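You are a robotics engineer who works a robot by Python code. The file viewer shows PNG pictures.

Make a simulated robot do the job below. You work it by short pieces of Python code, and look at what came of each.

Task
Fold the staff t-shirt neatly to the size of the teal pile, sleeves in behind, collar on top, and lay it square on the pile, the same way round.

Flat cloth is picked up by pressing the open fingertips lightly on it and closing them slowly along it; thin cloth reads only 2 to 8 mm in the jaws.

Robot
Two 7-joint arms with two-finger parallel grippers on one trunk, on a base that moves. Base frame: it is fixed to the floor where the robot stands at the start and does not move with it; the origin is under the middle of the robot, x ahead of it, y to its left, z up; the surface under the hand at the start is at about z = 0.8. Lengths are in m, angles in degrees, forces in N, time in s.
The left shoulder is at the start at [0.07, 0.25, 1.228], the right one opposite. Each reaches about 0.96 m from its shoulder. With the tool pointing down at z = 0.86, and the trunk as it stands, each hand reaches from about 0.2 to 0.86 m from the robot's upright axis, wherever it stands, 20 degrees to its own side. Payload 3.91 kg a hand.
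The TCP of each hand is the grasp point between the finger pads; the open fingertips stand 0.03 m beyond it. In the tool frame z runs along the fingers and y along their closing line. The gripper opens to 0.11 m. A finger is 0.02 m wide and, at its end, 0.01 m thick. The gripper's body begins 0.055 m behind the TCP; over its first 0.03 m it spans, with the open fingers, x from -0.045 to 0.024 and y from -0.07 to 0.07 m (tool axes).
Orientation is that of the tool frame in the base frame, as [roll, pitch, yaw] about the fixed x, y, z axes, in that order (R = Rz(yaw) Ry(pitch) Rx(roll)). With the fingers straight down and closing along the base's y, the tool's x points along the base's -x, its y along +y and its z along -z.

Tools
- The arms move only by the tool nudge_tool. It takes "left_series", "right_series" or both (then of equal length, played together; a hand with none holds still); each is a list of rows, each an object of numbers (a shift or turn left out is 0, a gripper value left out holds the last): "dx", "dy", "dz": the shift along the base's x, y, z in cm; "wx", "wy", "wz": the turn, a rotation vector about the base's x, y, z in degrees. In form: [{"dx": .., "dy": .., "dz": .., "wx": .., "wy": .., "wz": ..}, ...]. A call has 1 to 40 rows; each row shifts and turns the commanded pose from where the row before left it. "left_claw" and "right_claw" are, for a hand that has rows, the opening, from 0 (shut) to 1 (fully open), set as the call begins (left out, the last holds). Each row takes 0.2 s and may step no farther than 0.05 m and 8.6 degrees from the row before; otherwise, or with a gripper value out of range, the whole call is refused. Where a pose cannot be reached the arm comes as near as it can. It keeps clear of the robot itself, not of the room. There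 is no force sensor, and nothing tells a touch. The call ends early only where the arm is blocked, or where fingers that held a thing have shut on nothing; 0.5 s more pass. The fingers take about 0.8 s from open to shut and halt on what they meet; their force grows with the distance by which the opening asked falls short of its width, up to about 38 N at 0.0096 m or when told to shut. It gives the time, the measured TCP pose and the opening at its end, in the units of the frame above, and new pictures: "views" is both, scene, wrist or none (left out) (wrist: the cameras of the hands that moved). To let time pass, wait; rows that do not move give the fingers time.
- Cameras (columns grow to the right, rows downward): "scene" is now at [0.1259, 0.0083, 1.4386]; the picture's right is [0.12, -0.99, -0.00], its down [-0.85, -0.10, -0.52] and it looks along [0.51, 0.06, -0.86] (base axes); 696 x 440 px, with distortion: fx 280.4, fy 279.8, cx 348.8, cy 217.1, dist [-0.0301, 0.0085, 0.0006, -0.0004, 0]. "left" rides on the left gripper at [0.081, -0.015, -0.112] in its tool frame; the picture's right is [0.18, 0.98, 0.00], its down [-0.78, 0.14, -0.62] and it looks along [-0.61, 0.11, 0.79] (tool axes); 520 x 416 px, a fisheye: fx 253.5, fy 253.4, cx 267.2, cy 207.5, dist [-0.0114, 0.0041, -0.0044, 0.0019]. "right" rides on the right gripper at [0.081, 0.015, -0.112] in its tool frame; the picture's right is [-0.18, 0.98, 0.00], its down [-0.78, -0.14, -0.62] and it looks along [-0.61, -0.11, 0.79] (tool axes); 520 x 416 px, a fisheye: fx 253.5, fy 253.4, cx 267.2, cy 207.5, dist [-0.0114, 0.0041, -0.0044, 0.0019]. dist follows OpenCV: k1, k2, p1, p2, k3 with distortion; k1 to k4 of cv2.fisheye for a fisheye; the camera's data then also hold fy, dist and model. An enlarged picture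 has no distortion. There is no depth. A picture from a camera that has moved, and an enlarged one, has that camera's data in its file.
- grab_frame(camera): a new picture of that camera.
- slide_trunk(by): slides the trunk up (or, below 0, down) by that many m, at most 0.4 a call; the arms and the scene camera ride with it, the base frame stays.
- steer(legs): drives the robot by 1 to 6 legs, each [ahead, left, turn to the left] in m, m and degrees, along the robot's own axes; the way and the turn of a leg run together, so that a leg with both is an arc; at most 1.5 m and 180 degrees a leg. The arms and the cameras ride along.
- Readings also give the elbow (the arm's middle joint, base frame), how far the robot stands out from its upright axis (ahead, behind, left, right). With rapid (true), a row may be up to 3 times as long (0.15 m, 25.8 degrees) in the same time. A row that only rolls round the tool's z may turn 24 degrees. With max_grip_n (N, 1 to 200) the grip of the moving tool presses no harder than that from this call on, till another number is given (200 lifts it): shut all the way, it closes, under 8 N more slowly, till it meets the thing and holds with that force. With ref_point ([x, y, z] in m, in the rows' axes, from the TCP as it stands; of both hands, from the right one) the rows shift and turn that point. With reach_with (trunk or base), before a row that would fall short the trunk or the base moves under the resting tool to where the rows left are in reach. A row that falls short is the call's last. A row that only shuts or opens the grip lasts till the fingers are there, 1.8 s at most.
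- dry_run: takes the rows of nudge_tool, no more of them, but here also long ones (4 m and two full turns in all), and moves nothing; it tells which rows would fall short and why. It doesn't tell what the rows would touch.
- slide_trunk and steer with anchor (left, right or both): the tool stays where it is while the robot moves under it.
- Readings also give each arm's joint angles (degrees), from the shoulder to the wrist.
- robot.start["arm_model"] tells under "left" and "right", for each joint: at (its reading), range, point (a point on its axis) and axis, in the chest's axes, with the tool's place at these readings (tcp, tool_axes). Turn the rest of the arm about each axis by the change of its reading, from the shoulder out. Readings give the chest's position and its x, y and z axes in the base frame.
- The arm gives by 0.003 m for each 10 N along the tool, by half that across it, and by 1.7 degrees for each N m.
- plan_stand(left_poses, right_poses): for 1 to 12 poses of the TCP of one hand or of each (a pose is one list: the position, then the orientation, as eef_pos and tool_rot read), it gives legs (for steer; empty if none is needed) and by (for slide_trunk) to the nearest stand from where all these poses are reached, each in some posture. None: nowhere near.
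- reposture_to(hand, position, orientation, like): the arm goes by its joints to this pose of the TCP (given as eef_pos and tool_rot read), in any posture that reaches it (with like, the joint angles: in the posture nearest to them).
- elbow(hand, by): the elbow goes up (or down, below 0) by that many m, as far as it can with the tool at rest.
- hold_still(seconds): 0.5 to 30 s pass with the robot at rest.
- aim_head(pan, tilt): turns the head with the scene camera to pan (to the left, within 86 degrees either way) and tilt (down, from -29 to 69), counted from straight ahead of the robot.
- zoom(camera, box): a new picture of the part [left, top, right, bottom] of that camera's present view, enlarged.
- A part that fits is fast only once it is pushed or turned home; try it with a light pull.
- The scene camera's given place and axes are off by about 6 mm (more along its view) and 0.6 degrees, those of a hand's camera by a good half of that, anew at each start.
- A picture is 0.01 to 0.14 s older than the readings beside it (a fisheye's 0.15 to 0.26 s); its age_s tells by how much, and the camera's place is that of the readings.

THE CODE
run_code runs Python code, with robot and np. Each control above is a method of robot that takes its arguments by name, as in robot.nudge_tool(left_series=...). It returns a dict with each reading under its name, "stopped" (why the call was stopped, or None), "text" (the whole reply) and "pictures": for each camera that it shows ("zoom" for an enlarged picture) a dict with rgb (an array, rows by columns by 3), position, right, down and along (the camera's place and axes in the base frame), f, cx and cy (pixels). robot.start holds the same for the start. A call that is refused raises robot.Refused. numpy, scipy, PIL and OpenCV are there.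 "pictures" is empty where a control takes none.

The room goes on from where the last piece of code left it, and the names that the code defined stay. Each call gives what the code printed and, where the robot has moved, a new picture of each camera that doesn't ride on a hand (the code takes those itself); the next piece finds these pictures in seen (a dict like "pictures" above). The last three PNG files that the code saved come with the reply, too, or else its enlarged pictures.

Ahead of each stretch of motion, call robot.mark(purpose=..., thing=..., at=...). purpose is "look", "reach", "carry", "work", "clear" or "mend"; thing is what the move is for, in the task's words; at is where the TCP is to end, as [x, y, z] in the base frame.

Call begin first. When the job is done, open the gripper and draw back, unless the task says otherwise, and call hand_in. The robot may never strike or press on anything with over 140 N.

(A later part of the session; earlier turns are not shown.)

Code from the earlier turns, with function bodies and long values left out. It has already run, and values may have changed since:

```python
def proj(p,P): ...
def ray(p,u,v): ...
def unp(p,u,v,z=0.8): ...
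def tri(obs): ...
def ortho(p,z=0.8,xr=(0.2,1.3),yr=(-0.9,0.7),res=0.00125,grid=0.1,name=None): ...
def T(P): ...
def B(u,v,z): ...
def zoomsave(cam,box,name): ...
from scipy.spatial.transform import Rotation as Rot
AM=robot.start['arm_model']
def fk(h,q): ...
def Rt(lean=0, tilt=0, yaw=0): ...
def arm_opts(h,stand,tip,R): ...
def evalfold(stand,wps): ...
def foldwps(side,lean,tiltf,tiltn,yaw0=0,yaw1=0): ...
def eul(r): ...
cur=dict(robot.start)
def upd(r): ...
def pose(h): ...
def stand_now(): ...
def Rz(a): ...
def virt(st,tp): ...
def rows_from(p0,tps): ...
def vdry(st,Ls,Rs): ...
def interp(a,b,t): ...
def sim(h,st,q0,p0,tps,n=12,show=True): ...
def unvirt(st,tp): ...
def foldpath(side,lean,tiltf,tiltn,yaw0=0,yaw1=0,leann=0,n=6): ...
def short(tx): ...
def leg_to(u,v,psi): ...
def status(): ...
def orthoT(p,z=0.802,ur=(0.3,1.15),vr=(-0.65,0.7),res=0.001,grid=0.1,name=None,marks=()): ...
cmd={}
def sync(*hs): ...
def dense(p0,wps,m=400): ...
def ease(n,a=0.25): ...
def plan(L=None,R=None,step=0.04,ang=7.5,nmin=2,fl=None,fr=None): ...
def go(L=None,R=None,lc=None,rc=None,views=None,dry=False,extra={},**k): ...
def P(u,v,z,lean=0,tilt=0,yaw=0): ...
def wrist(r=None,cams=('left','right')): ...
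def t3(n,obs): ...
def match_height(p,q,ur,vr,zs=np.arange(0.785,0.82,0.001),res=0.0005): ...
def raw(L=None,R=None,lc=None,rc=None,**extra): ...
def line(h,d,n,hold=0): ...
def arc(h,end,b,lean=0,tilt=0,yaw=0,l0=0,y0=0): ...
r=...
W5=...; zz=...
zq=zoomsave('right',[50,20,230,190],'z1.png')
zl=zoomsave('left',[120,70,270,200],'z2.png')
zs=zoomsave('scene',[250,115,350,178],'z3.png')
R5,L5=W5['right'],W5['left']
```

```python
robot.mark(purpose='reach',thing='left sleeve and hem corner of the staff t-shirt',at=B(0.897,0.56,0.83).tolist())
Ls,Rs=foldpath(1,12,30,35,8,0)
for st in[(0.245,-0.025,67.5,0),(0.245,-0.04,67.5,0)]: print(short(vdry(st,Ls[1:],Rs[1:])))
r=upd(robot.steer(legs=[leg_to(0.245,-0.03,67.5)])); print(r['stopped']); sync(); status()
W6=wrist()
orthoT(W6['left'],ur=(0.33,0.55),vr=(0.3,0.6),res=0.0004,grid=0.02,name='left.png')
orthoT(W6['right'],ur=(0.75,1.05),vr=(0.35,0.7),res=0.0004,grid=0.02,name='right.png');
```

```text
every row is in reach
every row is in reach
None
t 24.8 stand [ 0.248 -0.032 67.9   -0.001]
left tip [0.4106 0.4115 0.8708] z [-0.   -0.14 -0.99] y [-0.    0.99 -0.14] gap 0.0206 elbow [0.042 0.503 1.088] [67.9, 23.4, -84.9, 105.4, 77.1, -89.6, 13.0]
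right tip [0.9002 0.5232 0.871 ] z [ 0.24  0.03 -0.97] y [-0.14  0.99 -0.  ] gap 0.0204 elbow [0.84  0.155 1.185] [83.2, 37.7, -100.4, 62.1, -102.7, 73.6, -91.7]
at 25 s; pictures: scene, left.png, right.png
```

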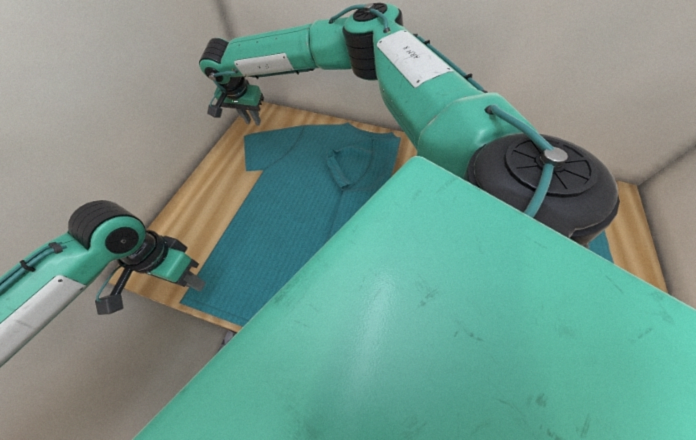

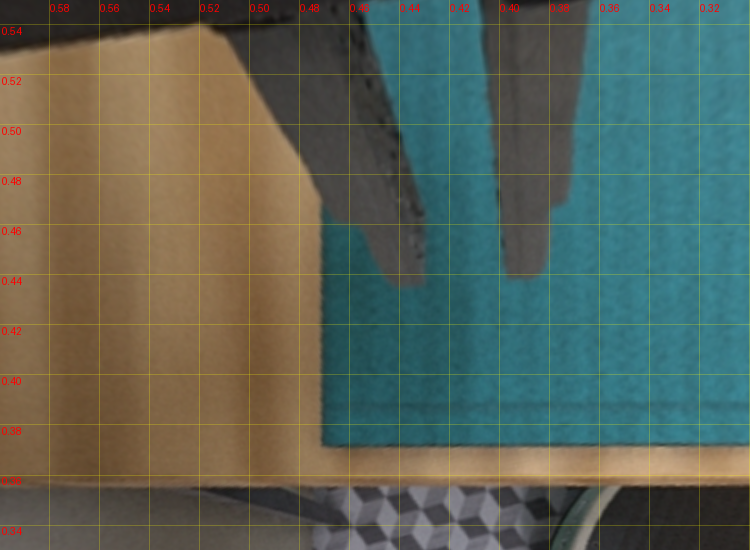

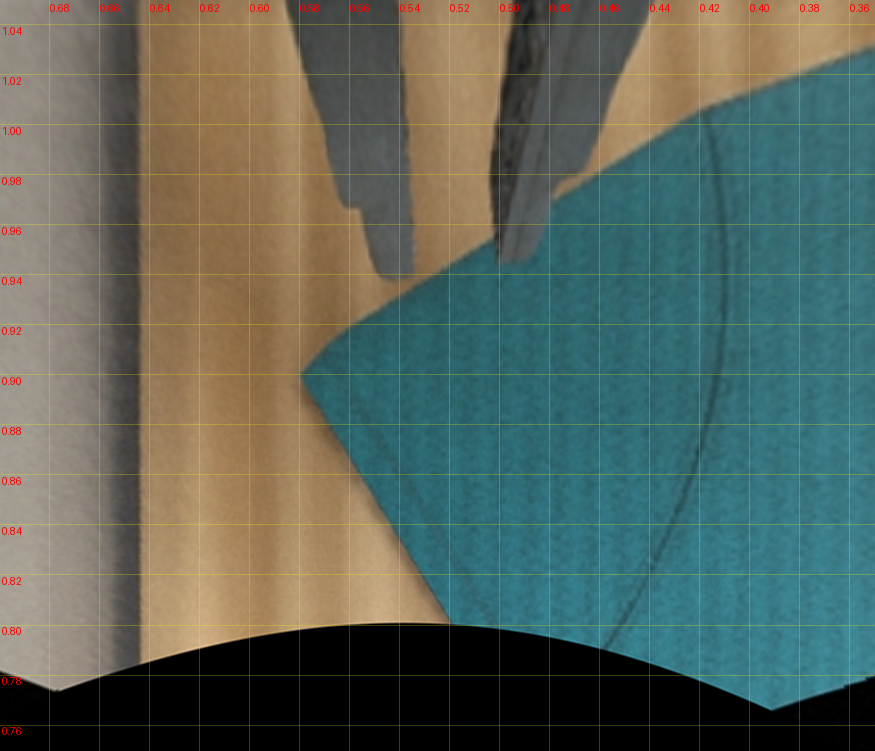

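```python
G=0.036; vL=0.444; vR=0.5575
r=go([P(0.399,vL-0.003,0.83),P(0.399,vL,0.808),P(0.399,vL,0.799)],[P(0.899,vR-0.003,0.83,6),P(0.899,vR,0.808,4),P(0.899,vR,0.799,4)],lc=G/0.11,rc=G/0.11,step=0.016); status()
W7=wrist()
```

```text
t 27.5 stand [ 0.248 -0.032 67.9   -0.001]
left tip [0.3992 0.4442 0.8022] z [ 0.   -0.01 -1.  ] y [ 0.    1.   -0.01] gap 0.0354 elbow [0.032 0.494 1.067] [64.4, 24.5, -90.0, 102.2, 64.9, -84.5, 10.9]
right tip [0.8988 0.5567 0.7994] z [ 0.07  0.   -1.  ] y [-0.  1.  0.] gap 0.0364 elbow [0.78  0.214 1.131] [75.2, 24.9, -94.7, 33.5, -92.7, 71.7, -102.0]
at 28 s; pictures: scene, left.png, right.png
```

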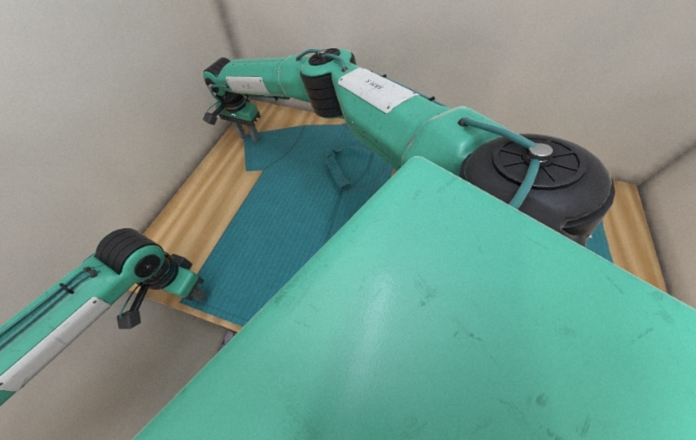

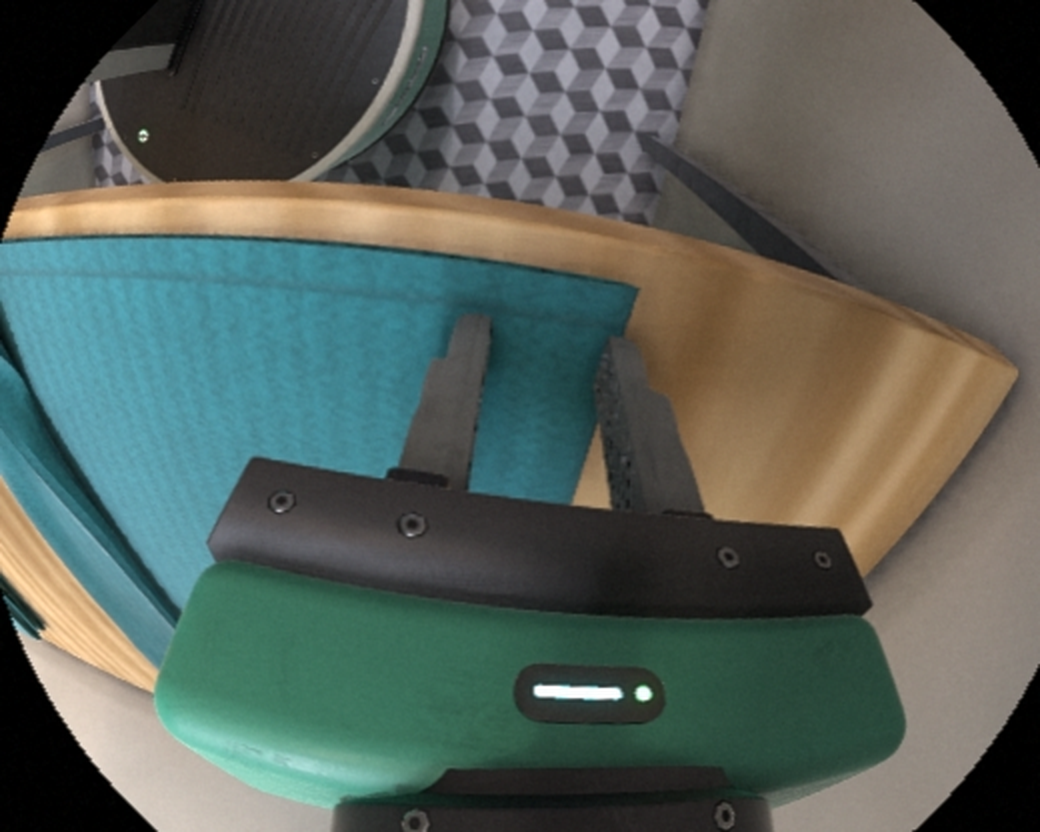

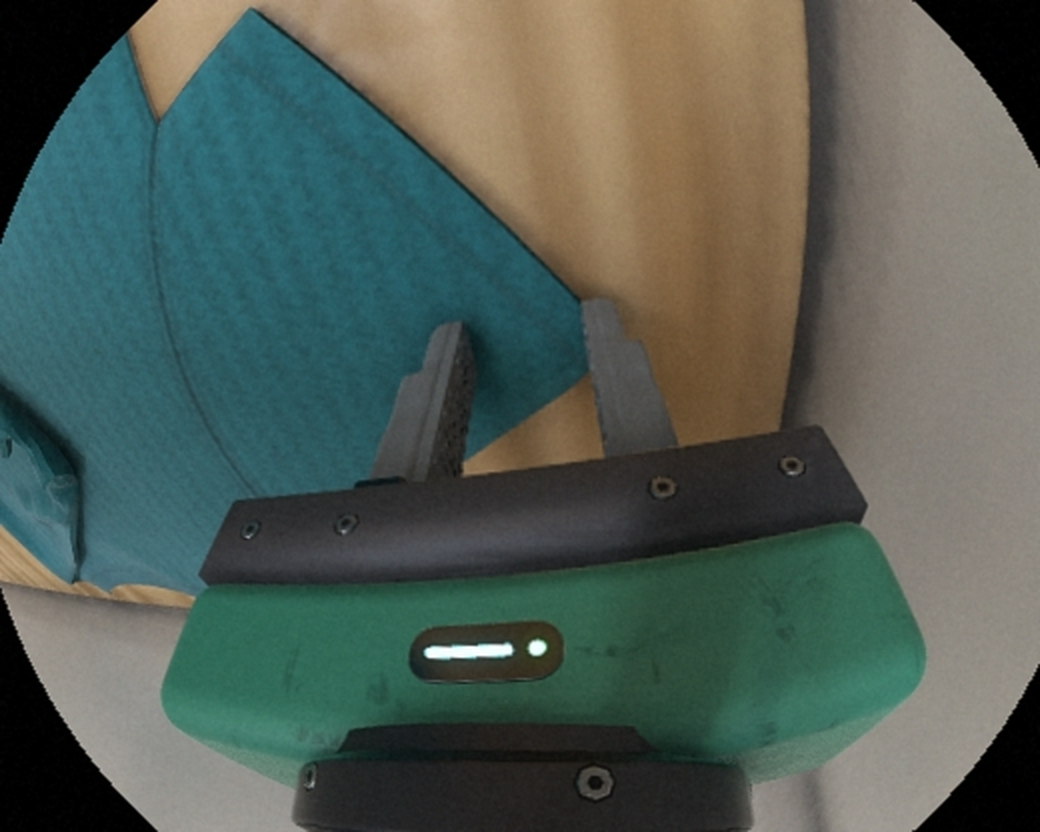

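```python
r=raw(R=line('right',[0,0,-0.0035],1)); status()
```

```text
t 28.0 stand [ 0.248 -0.032 67.9   -0.001]
left tip [0.3991 0.4441 0.8022] z [ 0.   -0.01 -1.  ] y [ 0.    1.   -0.01] gap 0.0354 elbow [0.032 0.494 1.067] [64.4, 24.5, -90.0, 102.2, 64.9, -84.5, 10.9]
right tip [0.8994 0.5571 0.7956] z [ 0.07 -0.   -1.  ] y [0. 1. 0.] gap 0.0364 elbow [0.777 0.215 1.129] [74.9, 24.5, -94.6, 32.6, -92.6, 71.4, -102.4]
at 28 s; pictures: scene
```

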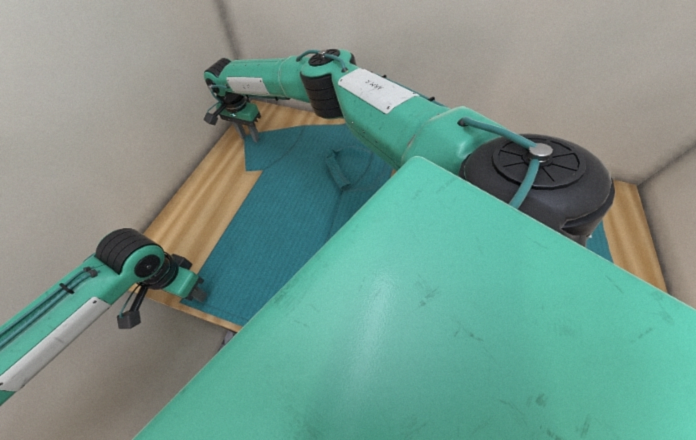

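```python
r=raw(R=line('right',[0,0,-0.0033],1)); status(); print(cmd['right'][0])
zoomsave('right',[200,120,330,224],'z1.png');
```

```text
t 28.5 stand [ 0.248 -0.032 67.9   -0.001]
left tip [0.3991 0.4441 0.8022] z [ 0.   -0.01 -1.  ] y [ 0.    1.   -0.01] gap 0.0354 elbow [0.032 0.494 1.067] [64.4, 24.5, -90.0, 102.1, 64.9, -84.5, 10.9]
right tip [0.8991 0.557  0.7943] z [ 0.07 -0.   -1.  ] y [ 0.  1. -0.] gap 0.0364 elbow [0.777 0.216 1.128] [74.7, 24.4, -94.6, 32.4, -92.6, 71.2, -102.5]
[0.899  0.5575 0.7922]
at 28 s; pictures: scene, z1.png
```

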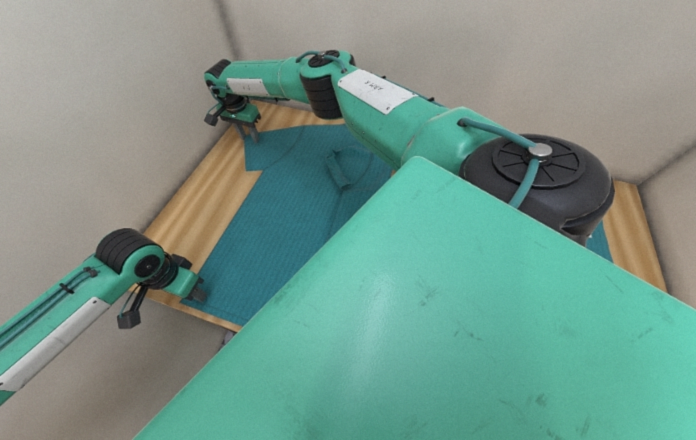

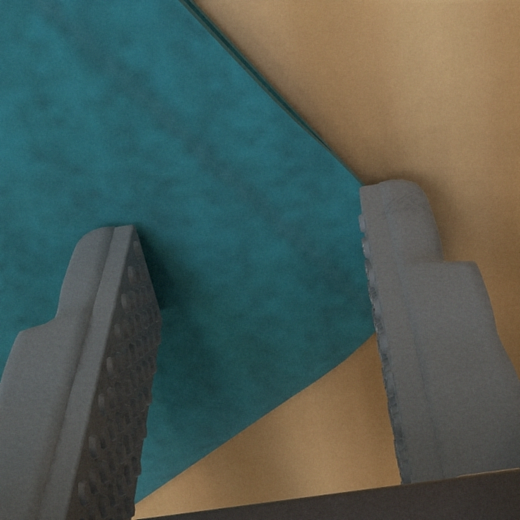

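```python
r=raw(line('left',[0,-0.012,0],5,1),line('right',[0,-0.012,0],5,1),lc=0,rc=0,max_grip_n=7.5); status()
zoomsave('left',[220,115,330,203],'z1.png');zoomsave('right',[200,120,320,216],'z2.png');
```

```text
t 30.1 stand [ 0.248 -0.032 67.9   -0.001]
left tip [0.3994 0.4323 0.802 ] z [ 0.01 -0.   -1.  ] y [ 0.  1. -0.] gap 0.0115 elbow [0.033 0.494 1.064] [64.0, 24.2, -90.2, 103.5, 64.2, -84.8, 12.5]
right tip [0.8995 0.5446 0.7945] z [ 0.07  0.   -1.  ] y [-0.  1.  0.] gap 0.0135 elbow [0.793 0.2   1.131] [74.8, 27.7, -94.9, 38.0, -93.0, 70.9, -100.2]
at 30 s; pictures: scene, z1.png, z2.png
```

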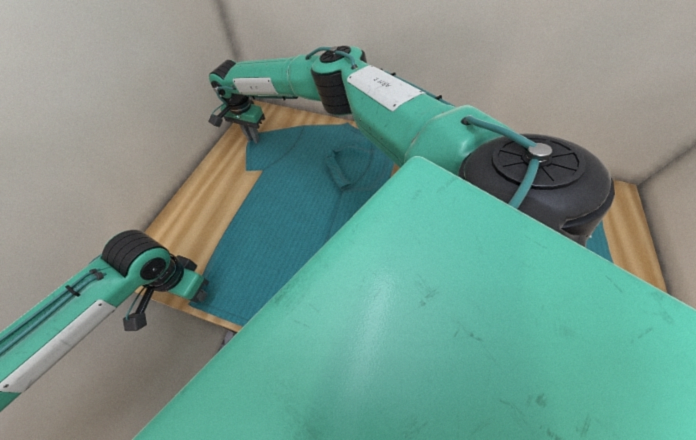

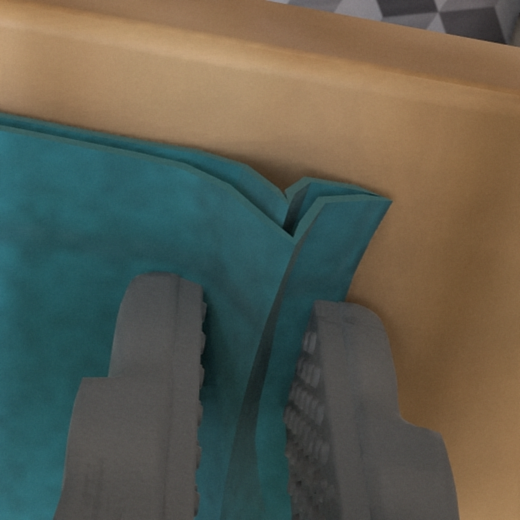

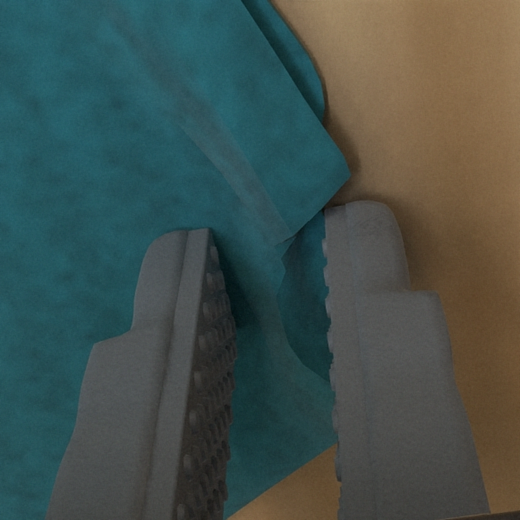

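```python
r=raw(line('left',[0,0,0],1,1),line('right',[0,0,0],1,1),lc=0,rc=0,max_grip_n=20); status()
zoomsave('left',[220,115,330,203],'z1.png');zoomsave('right',[200,120,320,216],'z2.png');
fl=arc('left',(0.399,0.293,0.823),0.065,0,38); fr=arc('right',(0.897,0.176,0.828),0.145,8,30,0,l0=4)
tp,rows=plan(fl=fl,fr=fr,step=0.035); print(len(rows['left']),[round(float(np.linalg.norm(a[0]-b[0])),3) for a,b in zip(tp['left'],tp['right'])])
for h in tp: sim(h,stand_now(),cur[h+'_joint angles'],cmd[h],tp[h][4::5]+[tp[h][-1]],n=4)
go(fl=fl,fr=fr,step=0.035,dry=True)
```

```text
t 30.8 stand [ 0.248 -0.032 67.9   -0.001]
left tip [0.3994 0.432  0.8021] z [ 0.01 -0.   -1.  ] y [ 0.  1. -0.] gap 0.005 elbow [0.033 0.493 1.063] [63.9, 24.3, -90.1, 103.6, 64.2, -84.8, 12.6]
right tip [0.8995 0.5447 0.7944] z [ 0.06  0.   -1.  ] y [-0.  1.  0.] gap 0.0034 elbow [0.792 0.2   1.13 ] [74.8, 27.5, -94.8, 37.6, -92.9, 71.1, -100.5]
22 [0.513, 0.513, 0.512, 0.512, 0.511, 0.509, 0.508, 0.507, 0.506, 0.505, 0.505, 0.506, 0.506, 0.507, 0.508, 0.509, 0.51, 0.511, 0.511, 0.512, 0.512, 0.512]
left [ 66.  24. -90. 106.  64. -88.  16.] elbow [0.038 0.494 1.077] v range 0.49 0.494 err 0.0
left [ 69.  18. -94. 118.  54. -99.  31.] elbow [0.077 0.497 1.09 ] v range 0.495 0.497 err 0.0
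left [  68.    8. -103.  123.   42. -112.   46.] elbow [0.149 0.476 1.073] v range 0.476 0.494 err 0.0
left [  64.    2. -112.  119.   35. -115.   52.] elbow [0.18  0.454 1.05 ] v range 0.454 0.471 err 0.005
left [  64.    2. -113.  119.   34. -115.   52.] elbow [0.181 0.453 1.049] v range 0.453 0.454 err 0.0
right [ 80.  36. -95.  53. -94.  74. -94.] elbow [0.832 0.158 1.169] v range 0.158 0.194 err 0.0
right [  86.   64.  -94.   93. -100.   71.  -81.] elbow [ 0.902 -0.02   1.213] v range -0.02 0.111 err 0.0
right [  80.   92.  -97.  117. -109.   52.  -79.] elbow [ 0.878 -0.209  1.224] v range -0.209 -0.068 err 0.0
right [  72.   97. -107.  118. -124.   30.  -71.] elbow [ 0.862 -0.245  1.232] v range -0.245 -0.221 err 0.0
right [  72.   96. -110.  117. -128.   28.  -68.] elbow [ 0.866 -0.237  1.229] v range -0.243 -0.237 err 0.0
DRY 22 every row is in reach
at 31 s; pictures: scene, z1.png, z2.png
```

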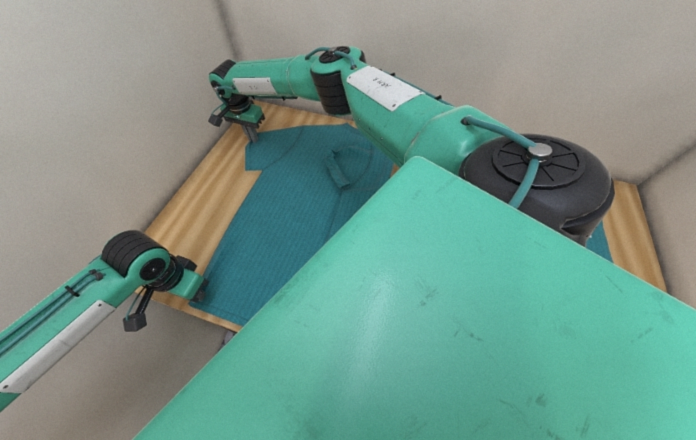

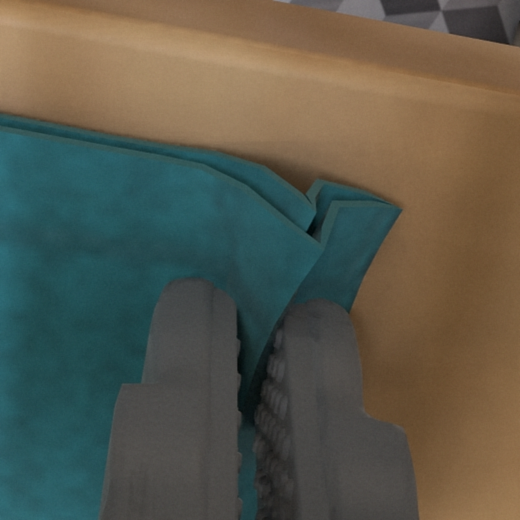

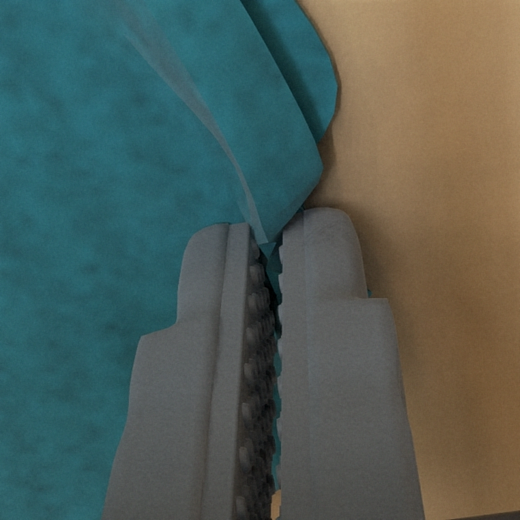

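```python
fl=arc('left',(0.399,0.293,0.823),0.065,0,33); fr=arc('right',(0.897,0.176,0.828),0.145,8,30,0,l0=4)
robot.mark(purpose='work',thing='fold the left side and sleeve of the staff t-shirt over its back',at=B(0.897,0.176,0.85).tolist())
r=go(fl=fl,fr=fr,step=0.035); status()
if r:
    W8=wrist(); zz=zoomsave('scene',[200,100,420,330],'z1.png'); orthoT(zz,z=0.806,ur=(0.35,1.1),vr=(0.0,0.5),res=0.0008,grid=0.05,name='z1.png')
```

```text
t 36.0 stand [ 0.248 -0.032 67.9   -0.001]
left tip [0.3994 0.2923 0.823 ] z [ 0.    0.54 -0.84] y [0.   0.84 0.54] gap 0.0048 elbow [0.212 0.474 1.118] [75.5, -1.3, -118.7, 120.4, 46.6, -103.3, 61.7]
right tip [0.8974 0.1746 0.8279] z [ 0.13  0.5  -0.86] y [-0.    0.87  0.5 ] gap 0.0036 elbow [ 0.863 -0.24   1.23 ] [72.0, 97.1, -109.7, 117.6, -128.0, 28.0, -69.0]
at 36 s; pictures: scene, left.png, right.png, z1.png
```

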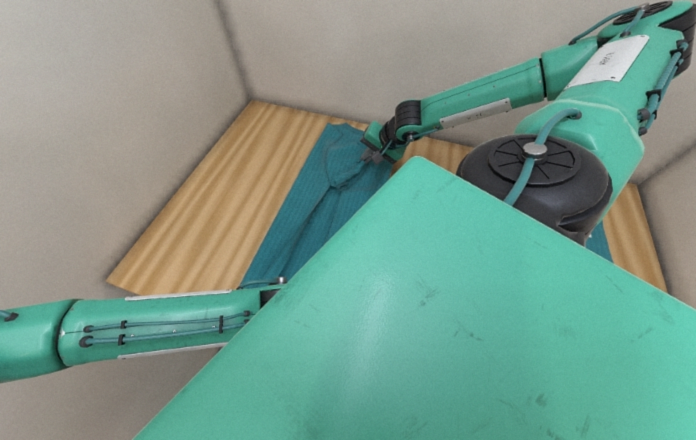

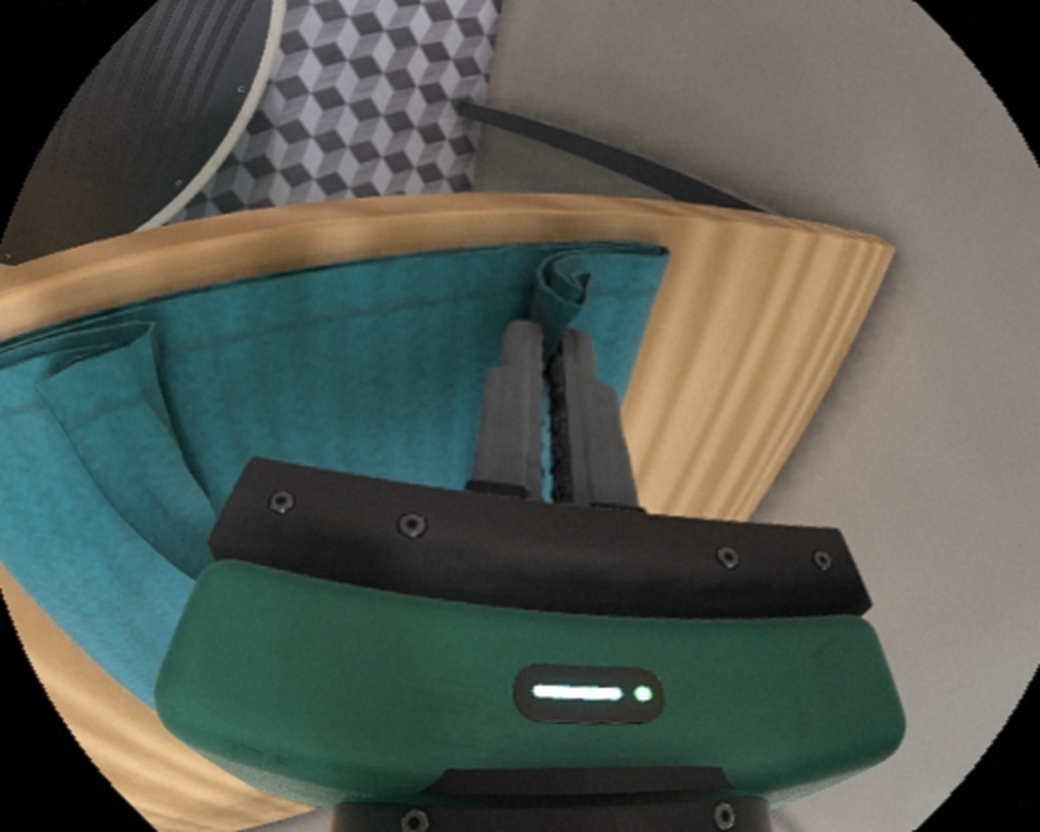

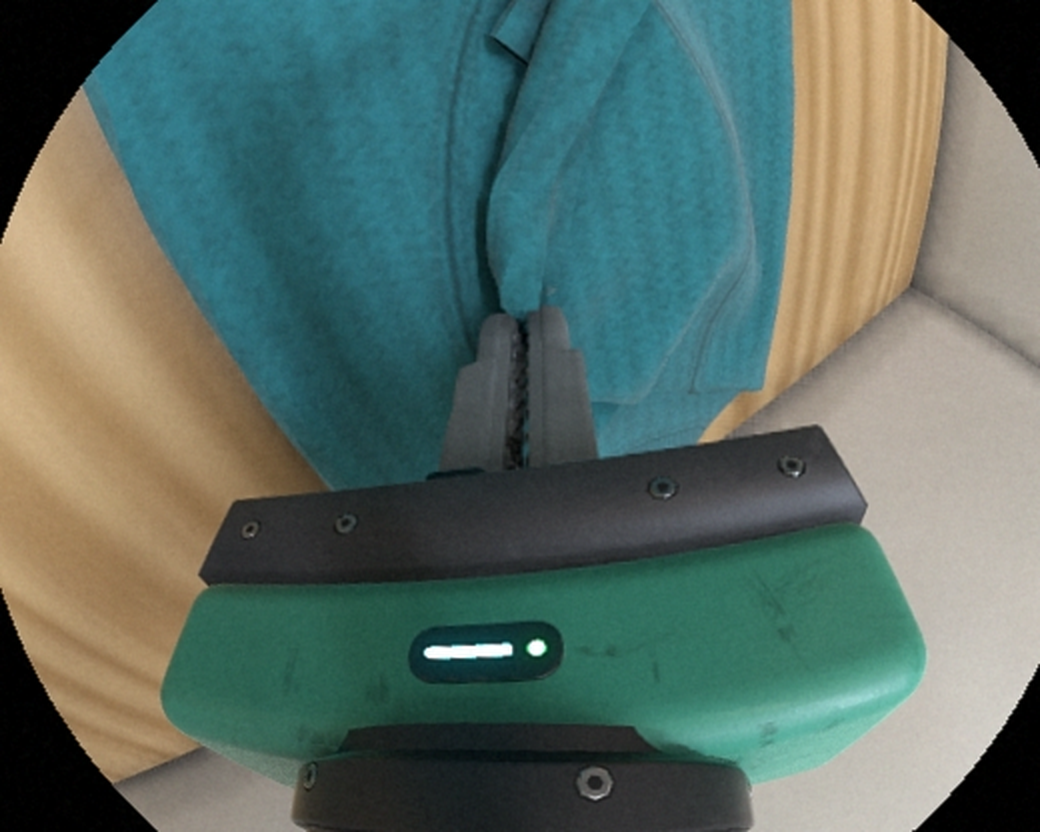

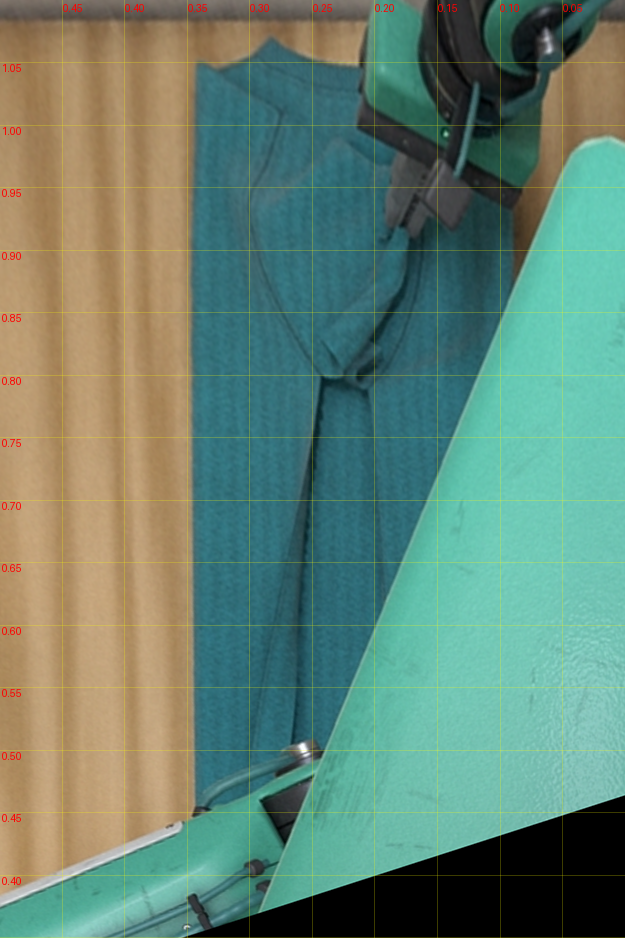

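```python
robot.mark(purpose='clear',thing='left side and sleeve of the staff t-shirt',at=B(0.94,0.10,0.92).tolist())
Lw=[P(0.399,0.283,0.818,0,24),P(0.399,0.245,0.813,0,8),P(0.40,0.225,0.815,0,2),P(0.42,0.235,0.885,0,0,10)]
Rw=[P(0.897,0.166,0.821,8,24),P(0.897,0.128,0.817,9,10),P(0.90,0.11,0.82,12,3),P(0.95,0.11,0.885,22,0)]
r=go(Lw,Rw,lc=0.02/0.11,rc=0.02/0.11,step=0.018); status()
if r:
    W9=wrist(); zz=zoomsave('scene',[200,100,420,330],'z1.png'); orthoT(zz,z=0.806,ur=(0.35,1.1),vr=(0.0,0.5),res=0.0008,grid=0.05,name='z1.png')
```

```text
t 40.0 stand [ 0.248 -0.032 67.9   -0.   ]
left tip [0.4206 0.2349 0.8845] z [ 0.  0. -1.] y [-0.17  0.98  0.  ] gap 0.0198 elbow [0.155 0.495 1.113] [73.8, 7.6, -98.4, 122.2, 70.4, -89.8, 58.0]
right tip [0.95   0.1089 0.8843] z [ 0.37 -0.   -0.93] y [-0.  1. -0.] gap 0.0196 elbow [ 0.865 -0.235  1.233] [73.2, 96.4, -97.7, 120.1, -124.7, 71.1, -78.3]
at 40 s; pictures: scene, left.png, right.png, z1.png
```

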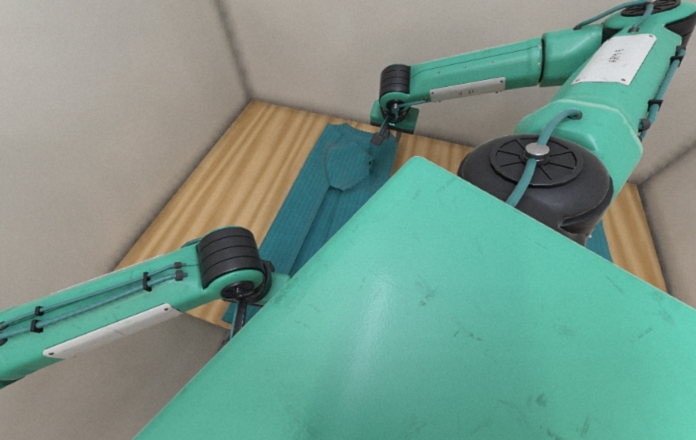

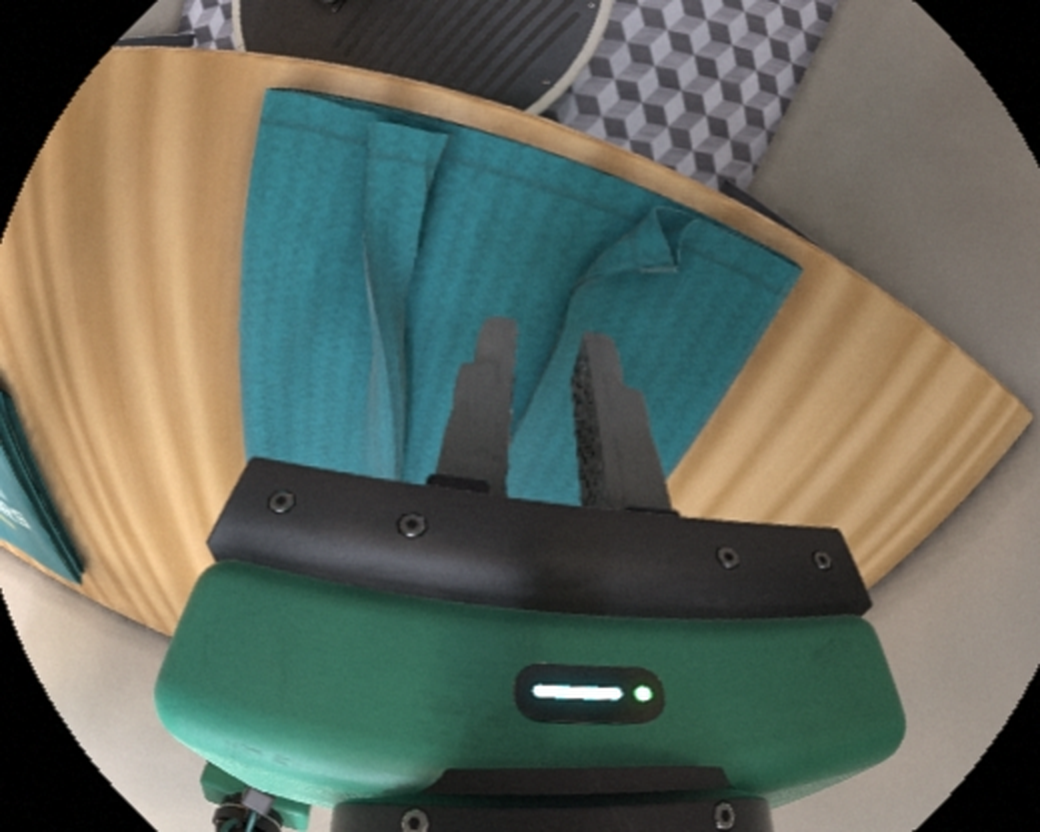

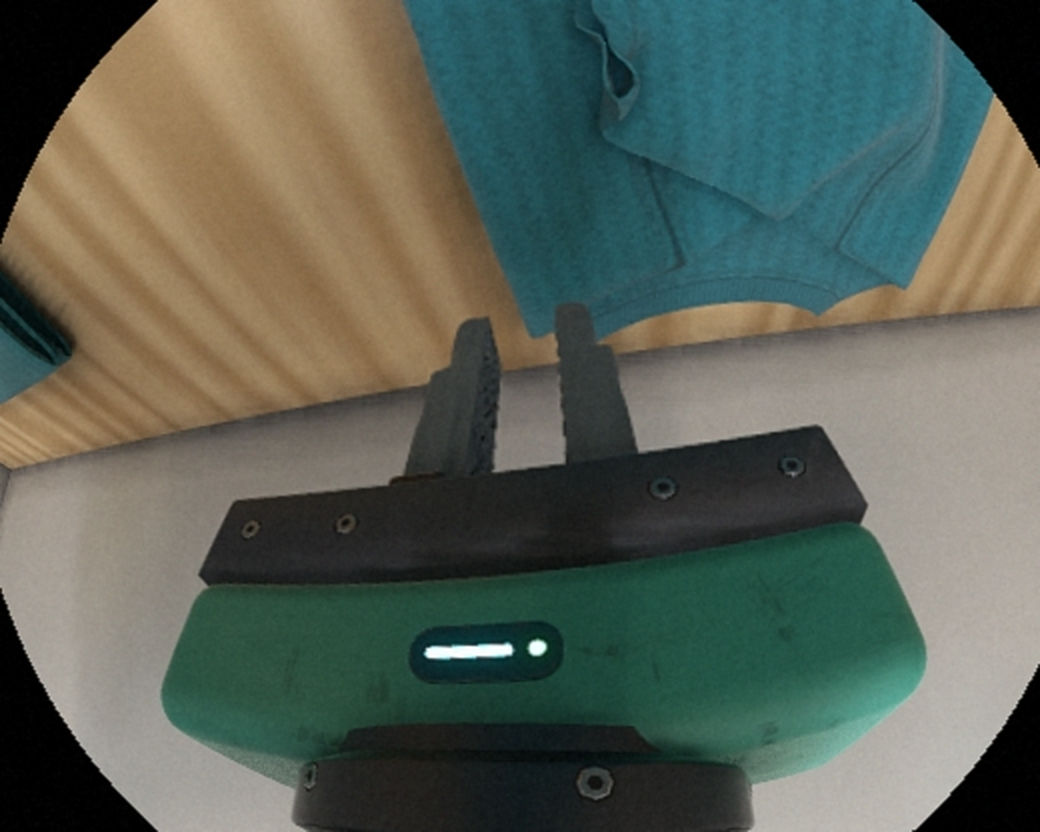

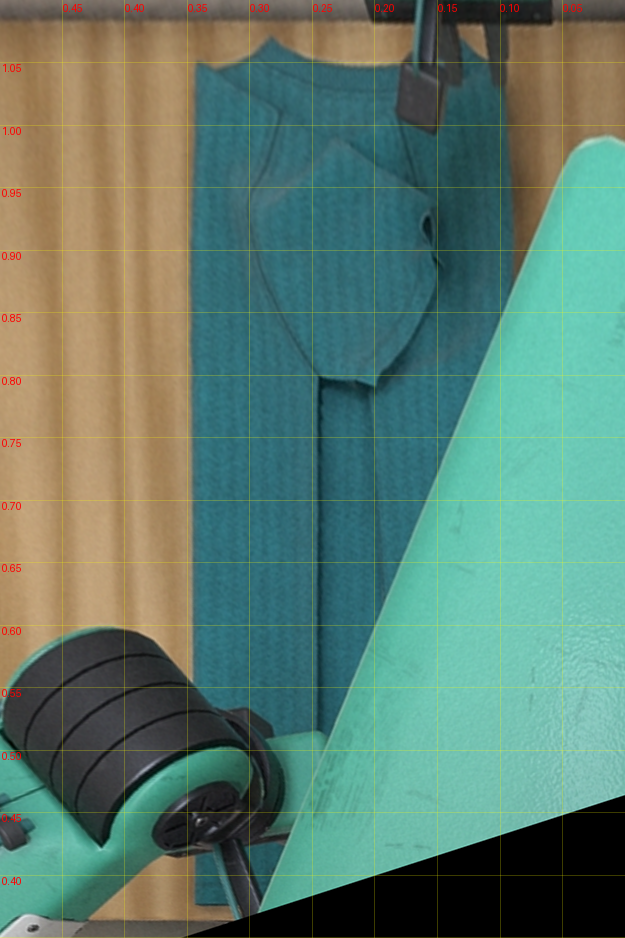

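```python
def jac(h,q):
    x,Q,Pp=fk(h,q); J=np.zeros((6,7)); Je=np.zeros((3,7))
    for i in range(7):
        qq=q.copy();qq[i]+=0.1; x2,Q2,P2=fk(h,qq); J[:,i]=np.r_[x2-x,0.3*Rot.from_matrix(Q2@Q.T).as_rotvec()]/np.radians(0.1); Je[:,i]=(P2[3]-Pp[3])/np.radians(0.1)
    return x,Q,Pp,J,Je
class Sim:
    def __init__(s):
        s.st=np.array(stand_now()); s.q={h:np.array(cur[h+'_joint angles'],float) for h in('left','right')}; s.tp={h:pose(h) for h in s.q}
    def solve(s,h,tp):
        Rb=Rz(s.st[2]); o=np.array([s.st[0],s.st[1],1.228+s.st[3]]); q=s.q[h]; lim=np.array(AM[h]['range'])
        pc=Rb.T@(tp[0]-0.03*tp[1][:,2]-o); Rc=Rb.T@tp[1]
        for it in range(3):
            x,Q,Pp,J,Je=jac(h,q); e=np.r_[pc-x,0.3*Rot.from_matrix(Rc@Q.T).as_rotvec()]
            q=np.clip(q+np.degrees(J.T@np.linalg.solve(J@J.T+1e-4*np.eye(6),e)),lim[:,0],lim[:,1])
        s.q[h]=q; s.tp[h]=tp; return Rb@fk(h,q)[2][3]+o,np.linalg.norm(e)
    def move(s,name,L=None,R=None,st=None,ride=(),n=14):
        st0=s.st.copy(); st1=st0 if st is None else np.array(st,float); t0=dict(s.tp); E={h:[] for h in s.q}; er={h:0 for h in s.q}
        fs={h:dense(t0[h],w) for h,w in(('left',L),('right',R)) if w}
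        for t in np.linspace(0,1,n+1)[1:]:
            s.st=st0+(st1-st0)*t
            for h in s.q:
                if h in ride:
                    M=Rz(s.st[2]-st0[2]); tp=(M@(t0[h][0]-[st0[0],st0[1],st0[3]])+[s.st[0],s.st[1],s.st[3]],M@t0[h][1])
                else: tp=fs[h](t) if h in fs else t0[h]
                e,x=s.solve(h,tp); E[h].append(e); er[h]=max(er[h],x)
        print(name,s.st.round(2))
        for h in s.q:
            e=np.array(E[h]); print('   ',h[0],s.q[h].round().astype(int),'tip',s.tp[h][0].round(2),'elb',e[-1].round(2),'vext',(e[:,1].max() if h=='left' else e[:,1].min()).round(3),'err',round(er[h],3))
    def elbow(s,h,by):
        z0=fk(h,s.q[h])[2][3][2]
        for i in range(200):
            x,Q,Pp,J,Je=jac(h,s.q[h]); nv=np.linalg.svd(J)[2][-1]; d=Je[2]@nv; rem=z0+by-Pp[3][2]
            if abs(rem)<0.003 or abs(d)<0.02: break
            s.q[h]=s.q[h]+np.degrees(nv*np.sign(d*rem)*0.02); s.solve(h,s.tp[h])
BO=('left','right')
s=Sim()
s.move('turn',st=(0.26,-0.05,15,0),ride=('left',))
s.move('reach',[P(0.8,0.2,0.9,15,0,-20),P(1.022,0.325,0.80,25)],[P(1.022,0.115,0.80,25)])
s.move('up',[P(0.93,0.325,0.98,25),P(0.80,0.325,1.03,25)],[P(0.93,0.115,0.98,25),P(0.80,0.115,1.03,25)])
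s.move('back',st=(0.04,-0.05,15,0),ride=BO)
s.move('down',[P(0.42,0.325,0.83,25)],[P(0.42,0.115,0.83,25)])
s.move('fold end',[P(0.55,0.3,0.92,10,0,45),P(0.70,0.32,0.81,0,0,90)],[P(0.55,0.115,0.92,10,0,45),P(0.70,0.11,0.81,0,0,90)])
```

```text
turn [ 0.26 -0.05 15.    0.  ]
    l [ 74   8 -98 121  71 -89  57] tip [ 0.58 -0.03  0.89] elb [0.62 0.34 1.12] vext 0.496 err 0.0
    r [  79   13  -94   76 -121   77  -97] tip [0.95 0.11 0.88] elb [ 0.78 -0.25  1.15] vext -0.253 err 0.0
reach [ 0.26 -0.05 15.    0.  ]
    l [ 70  18 -87  49  69 -51  20] tip [1.02 0.33 0.8 ] elb [0.58 0.41 1.1 ] vext 0.506 err 0.0
    r [  73    6  -96   54 -124   65 -106] tip [1.02 0.12 0.8 ] elb [ 0.76 -0.2   1.11] vext -0.243 err 0.0
up [ 0.26 -0.05 15.    0.  ]
    l [ 85  52 -84 112  70 -76  46] tip [0.8  0.32 1.03] elb [0.43 0.57 1.21] vext 0.57 err 0.0
    r [  89   14  -89  105 -115   98  -76] tip [0.8  0.12 1.03] elb [ 0.79 -0.25  1.22] vext -0.256 err 0.0
back [ 0.04 -0.05 15.    0.  ]
    l [ 85  52 -84 112  70 -76  46] tip [0.58 0.32 1.03] elb [0.21 0.57 1.21] vext 0.57 err 0.0
    r [  89   14  -89  105 -115   98  -76] tip [0.58 0.12 1.03] elb [ 0.57 -0.25  1.22] vext -0.247 err 0.0
down [ 0.04 -0.05 15.    0.  ]
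    l [ 62  66 -96 129  38 -60  62] tip [0.42 0.32 0.83] elb [0.1  0.6  1.14] vext 0.595 err 0.0
    r [  71    4 -106  112 -134   97  -52] tip [0.42 0.12 0.83] elb [ 0.53 -0.19  1.09] vext -0.244 err 0.0
fold end [ 0.04 -0.05 15.    0.  ]
    l [ 68  21 -79  56  72 -81 109] tip [0.7  0.32 0.81] elb [0.35 0.42 1.09] vext 0.59 err 0.0
    r [  79    8 -104   61  -92   72 -172] tip [0.7  0.11 0.81] elb [ 0.56 -0.21  1.15] vext -0.276 err 0.152
at 40 s; pictures: none, as the robot has not moved
```

```python
import copy
s=Sim()
s.move('turn',st=(0.27,-0.10,15,0),ride=('left',),n=8)
s.move('reach',[P(0.8,0.2,0.9,15,0,-20),P(1.022,0.325,0.80,25)],[P(1.022,0.115,0.80,25)],n=8)
s.move('up',[P(0.95,0.325,0.95,25),P(0.85,0.325,1.01,25)],[P(0.95,0.115,0.95,25),P(0.85,0.115,1.01,25)],n=8)
s.move('back',st=(0.03,-0.10,15,0),ride=BO,n=1)
s.move('down',[P(0.42,0.325,0.83,25)],[P(0.42,0.115,0.83,25)],n=8)
s.move('fold end',[P(0.55,0.3,0.92,10,0,-45),P(0.70,0.32,0.81,0,0,-90)],[P(0.55,0.115,0.92,10,0,-45),P(0.70,0.11,0.81,0,0,-90)],n=10)
s.move('lift',[P(0.62,0.32,1.22,0,0,-90)],[P(0.62,0.11,1.22,0,0,-90)],n=10)
s0=copy.deepcopy(s)
for st,eb in[((0.24,0.03,-15,0),0),((0.24,0.03,-15,0),0.12),((0.27,0.08,-20,0),0.12)]:
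    s=copy.deepcopy(s0); print('=====',st,eb)
    s.move('carry',[P(0.57,-0.23,1.22,0,0,-90)],[P(0.57,-0.44,1.22,0,0,-90)],st=st,n=10)
    if eb: s.elbow('right',eb)
    s.move('touch',[P(0.58,-0.23,1.17,0,0,-90)],[P(0.58,-0.44,1.17,0,0,-90)],n=2)
    s.move('lay',[P(0.92,-0.23,0.85,0,0,-90)],[P(0.92,-0.44,0.85,0,0,-90)],n=10)
```

```text
turn [ 0.27 -0.1  15.    0.  ]
    l [ 74   8 -98 121  71 -89  57] tip [ 0.59 -0.08  0.89] elb [0.63 0.29 1.12] vext 0.49 err 0.0
    r [  78    6  -94   70 -121   78  -96] tip [0.95 0.11 0.88] elb [ 0.78 -0.25  1.15] vext -0.254 err 0.0
reach [ 0.27 -0.1  15.    0.  ]
    l [ 70  22 -87  48  73 -50  15] tip [1.02 0.33 0.8 ] elb [0.58 0.38 1.1 ] vext 0.482 err 0.001
    r [  72   -2  -96   45 -124   65 -107] tip [1.02 0.12 0.8 ] elb [ 0.76 -0.2   1.11] vext -0.242 err 0.0
up [ 0.27 -0.1  15.    0.  ]
    l [ 84  52 -85 102  72 -71  37] tip [0.85 0.32 1.01] elb [0.44 0.52 1.2 ] vext 0.519 err 0.0
    r [  87    8  -90   91 -117   93  -82] tip [0.85 0.12 1.01] elb [ 0.79 -0.25  1.21] vext -0.255 err 0.0
back [ 0.03 -0.1  15.    0.  ]
    l [ 84  52 -85 102  72 -71  37] tip [0.61 0.33 1.01] elb [0.2  0.52 1.2 ] vext 0.519 err 0.0
    r [  87    8  -90   91 -117   93  -82] tip [0.61 0.12 1.01] elb [ 0.55 -0.25  1.21] vext -0.254 err 0.0
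down [ 0.03 -0.1  15.    0.  ]
    l [ 64  70 -96 124  43 -54  54] tip [0.42 0.32 0.83] elb [0.06 0.55 1.16] vext 0.552 err 0.0
    r [  71   -1 -105  103 -133   95  -56] tip [0.42 0.12 0.83] elb [ 0.51 -0.2   1.09] vext -0.251 err 0.0
fold end [ 0.03 -0.1  15.    0.  ]
    l [ 77  22 -97  48  88 -73 -77] tip [0.7  0.32 0.81] elb [0.35 0.38 1.14] vext 0.55 err 0.0
    r [  66   -1  -75   47 -117   84  -29] tip [0.7  0.11 0.81] elb [ 0.51 -0.2   1.07] vext -0.231 err 0.0
lift [ 0.03 -0.1  15.    0.  ]
    l [ 108   34  -89   71  101 -106  -66] tip [0.62 0.32 1.22] elb [0.29 0.45 1.34] vext 0.45 err 0.0
    r [ 95   1 -62  66 -97 115 -11] tip [0.62 0.11 1.22] elb [ 0.54 -0.21  1.27] vext -0.231 err 0.018
===== (0.24, 0.03, -15, 0) 0
carry [  0.24   0.03 -15.     0.  ]
    l [119  -4 -86  92 119 -91  22] tip [ 0.57 -0.23  1.22] elb [0.69 0.12 1.42] vext 0.465 err 0.0
    r [ 96  68 -62 115 -72 115 -52] tip [ 0.57 -0.44  1.22] elb [ 0.3  -0.62  1.26] vext -0.622 err 0.025
touch [  0.24   0.03 -15.     0.  ]
    l [115  -3 -90  94 115 -87  22] tip [ 0.58 -0.23  1.17] elb [0.7  0.12 1.4 ] vext 0.12 err 0.0
    r [ 92  70 -66 118 -76 113 -54] tip [ 0.58 -0.44  1.17] elb [ 0.29 -0.62  1.24] vext -0.625 err 0.004
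lay [  0.24   0.03 -15.     0.  ]
    l [  81  -11 -108   32   99  -75  -32] tip [ 0.92 -0.23  0.85] elb [0.71 0.06 1.17] vext 0.136 err 0.0
    r [  74   23  -80   43 -103   82  -85] tip [ 0.92 -0.44  0.85] elb [ 0.55 -0.45  1.13] vext -0.621 err 0.0
===== (0.24, 0.03, -15, 0) 0.12
carry [  0.24   0.03 -15.     0.  ]
    l [119  -4 -86  92 119 -91  22] tip [ 0.57 -0.23  1.22] elb [0.69 0.12 1.42] vext 0.465 err 0.0
    r [ 96  68 -62 115 -72 115 -52] tip [ 0.57 -0.44  1.22] elb [ 0.3  -0.62  1.26] vext -0.622 err 0.025
touch [  0.24   0.03 -15.     0.  ]
    l [115  -3 -90  94 115 -87  22] tip [ 0.58 -0.23  1.17] elb [0.7  0.12 1.4 ] vext 0.12 err 0.0
    r [ 145   67 -129  118  -67   93  -61] tip [ 0.58 -0.44  1.17] elb [ 0.25 -0.61  1.36] vext -0.606 err 0.0
lay [  0.24   0.03 -15.     0.  ]
    l [  81  -11 -108   32   99  -75  -32] tip [ 0.92 -0.23  0.85] elb [0.71 0.06 1.17] vext 0.136 err 0.0
    r [  89   20 -124   43  -64   66  -87] tip [ 0.92 -0.44  0.85] elb [ 0.58 -0.44  1.21] vext -0.601 err 0.0
===== (0.27, 0.08, -20, 0) 0.12
carry [  0.27   0.08 -20.     0.  ]
    l [120  -7 -87  87 120 -91  26] tip [ 0.57 -0.23  1.22] elb [0.71 0.11 1.43] vext 0.474 err 0.0
    r [ 96  68 -63 111 -74 115 -62] tip [ 0.57 -0.44  1.22] elb [ 0.28 -0.58  1.26] vext -0.586 err 0.027
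touch [  0.27   0.08 -20.     0.  ]
    l [116  -7 -90  90 116 -86  26] tip [ 0.58 -0.23  1.17] elb [0.73 0.11 1.4 ] vext 0.111 err 0.0
    r [ 144   66 -129  114  -68   93  -69] tip [ 0.58 -0.44  1.17] elb [ 0.23 -0.55  1.36] vext -0.554 err 0.0
lay [  0.27   0.08 -20.     0.  ]
    l [  83   -9 -109   37  100  -73  -24] tip [ 0.92 -0.23  0.85] elb [0.76 0.09 1.17] vext 0.133 err 0.0
    r [  88   17 -124   38  -63   68  -93] tip [ 0.92 -0.44  0.85] elb [ 0.58 -0.4   1.2 ] vext -0.552 err 0.0
at 40 s; pictures: none, as the robot has not moved
```

```python
robot.mark(purpose='reach',thing='both shoulders of the staff t-shirt',at=B(1.025,0.115,0.83).tolist())
r=upd(robot.steer(legs=[leg_to(0.275,-0.095,15)],anchor='right')); print(r['stopped']); sync(); status()
r=upd(robot.aim_head(pan=5,tilt=56)); S5=r['pictures']['scene']
orthoT(S5,z=0.806,name='o1.png');
```

```text
None
t 47.9 stand [ 0.273 -0.097 14.    -0.001]
left tip [ 0.5894 -0.0731  0.8849] z [ 0. -0. -1.] y [0.69 0.73 0.  ] gap 0.0198 elbow [0.642 0.291 1.116] [74.3, 7.3, -98.8, 122.4, 70.6, -89.6, 58.6]
right tip [0.9503 0.1048 0.885 ] z [ 0.37 -0.01 -0.93] y [ 0.01  1.   -0.  ] gap 0.0196 elbow [ 0.792 -0.252  1.161] [80.8, 7.5, -97.0, 73.7, -119.0, 77.6, -93.0]
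at 50 s; pictures: scene, o1.png
```

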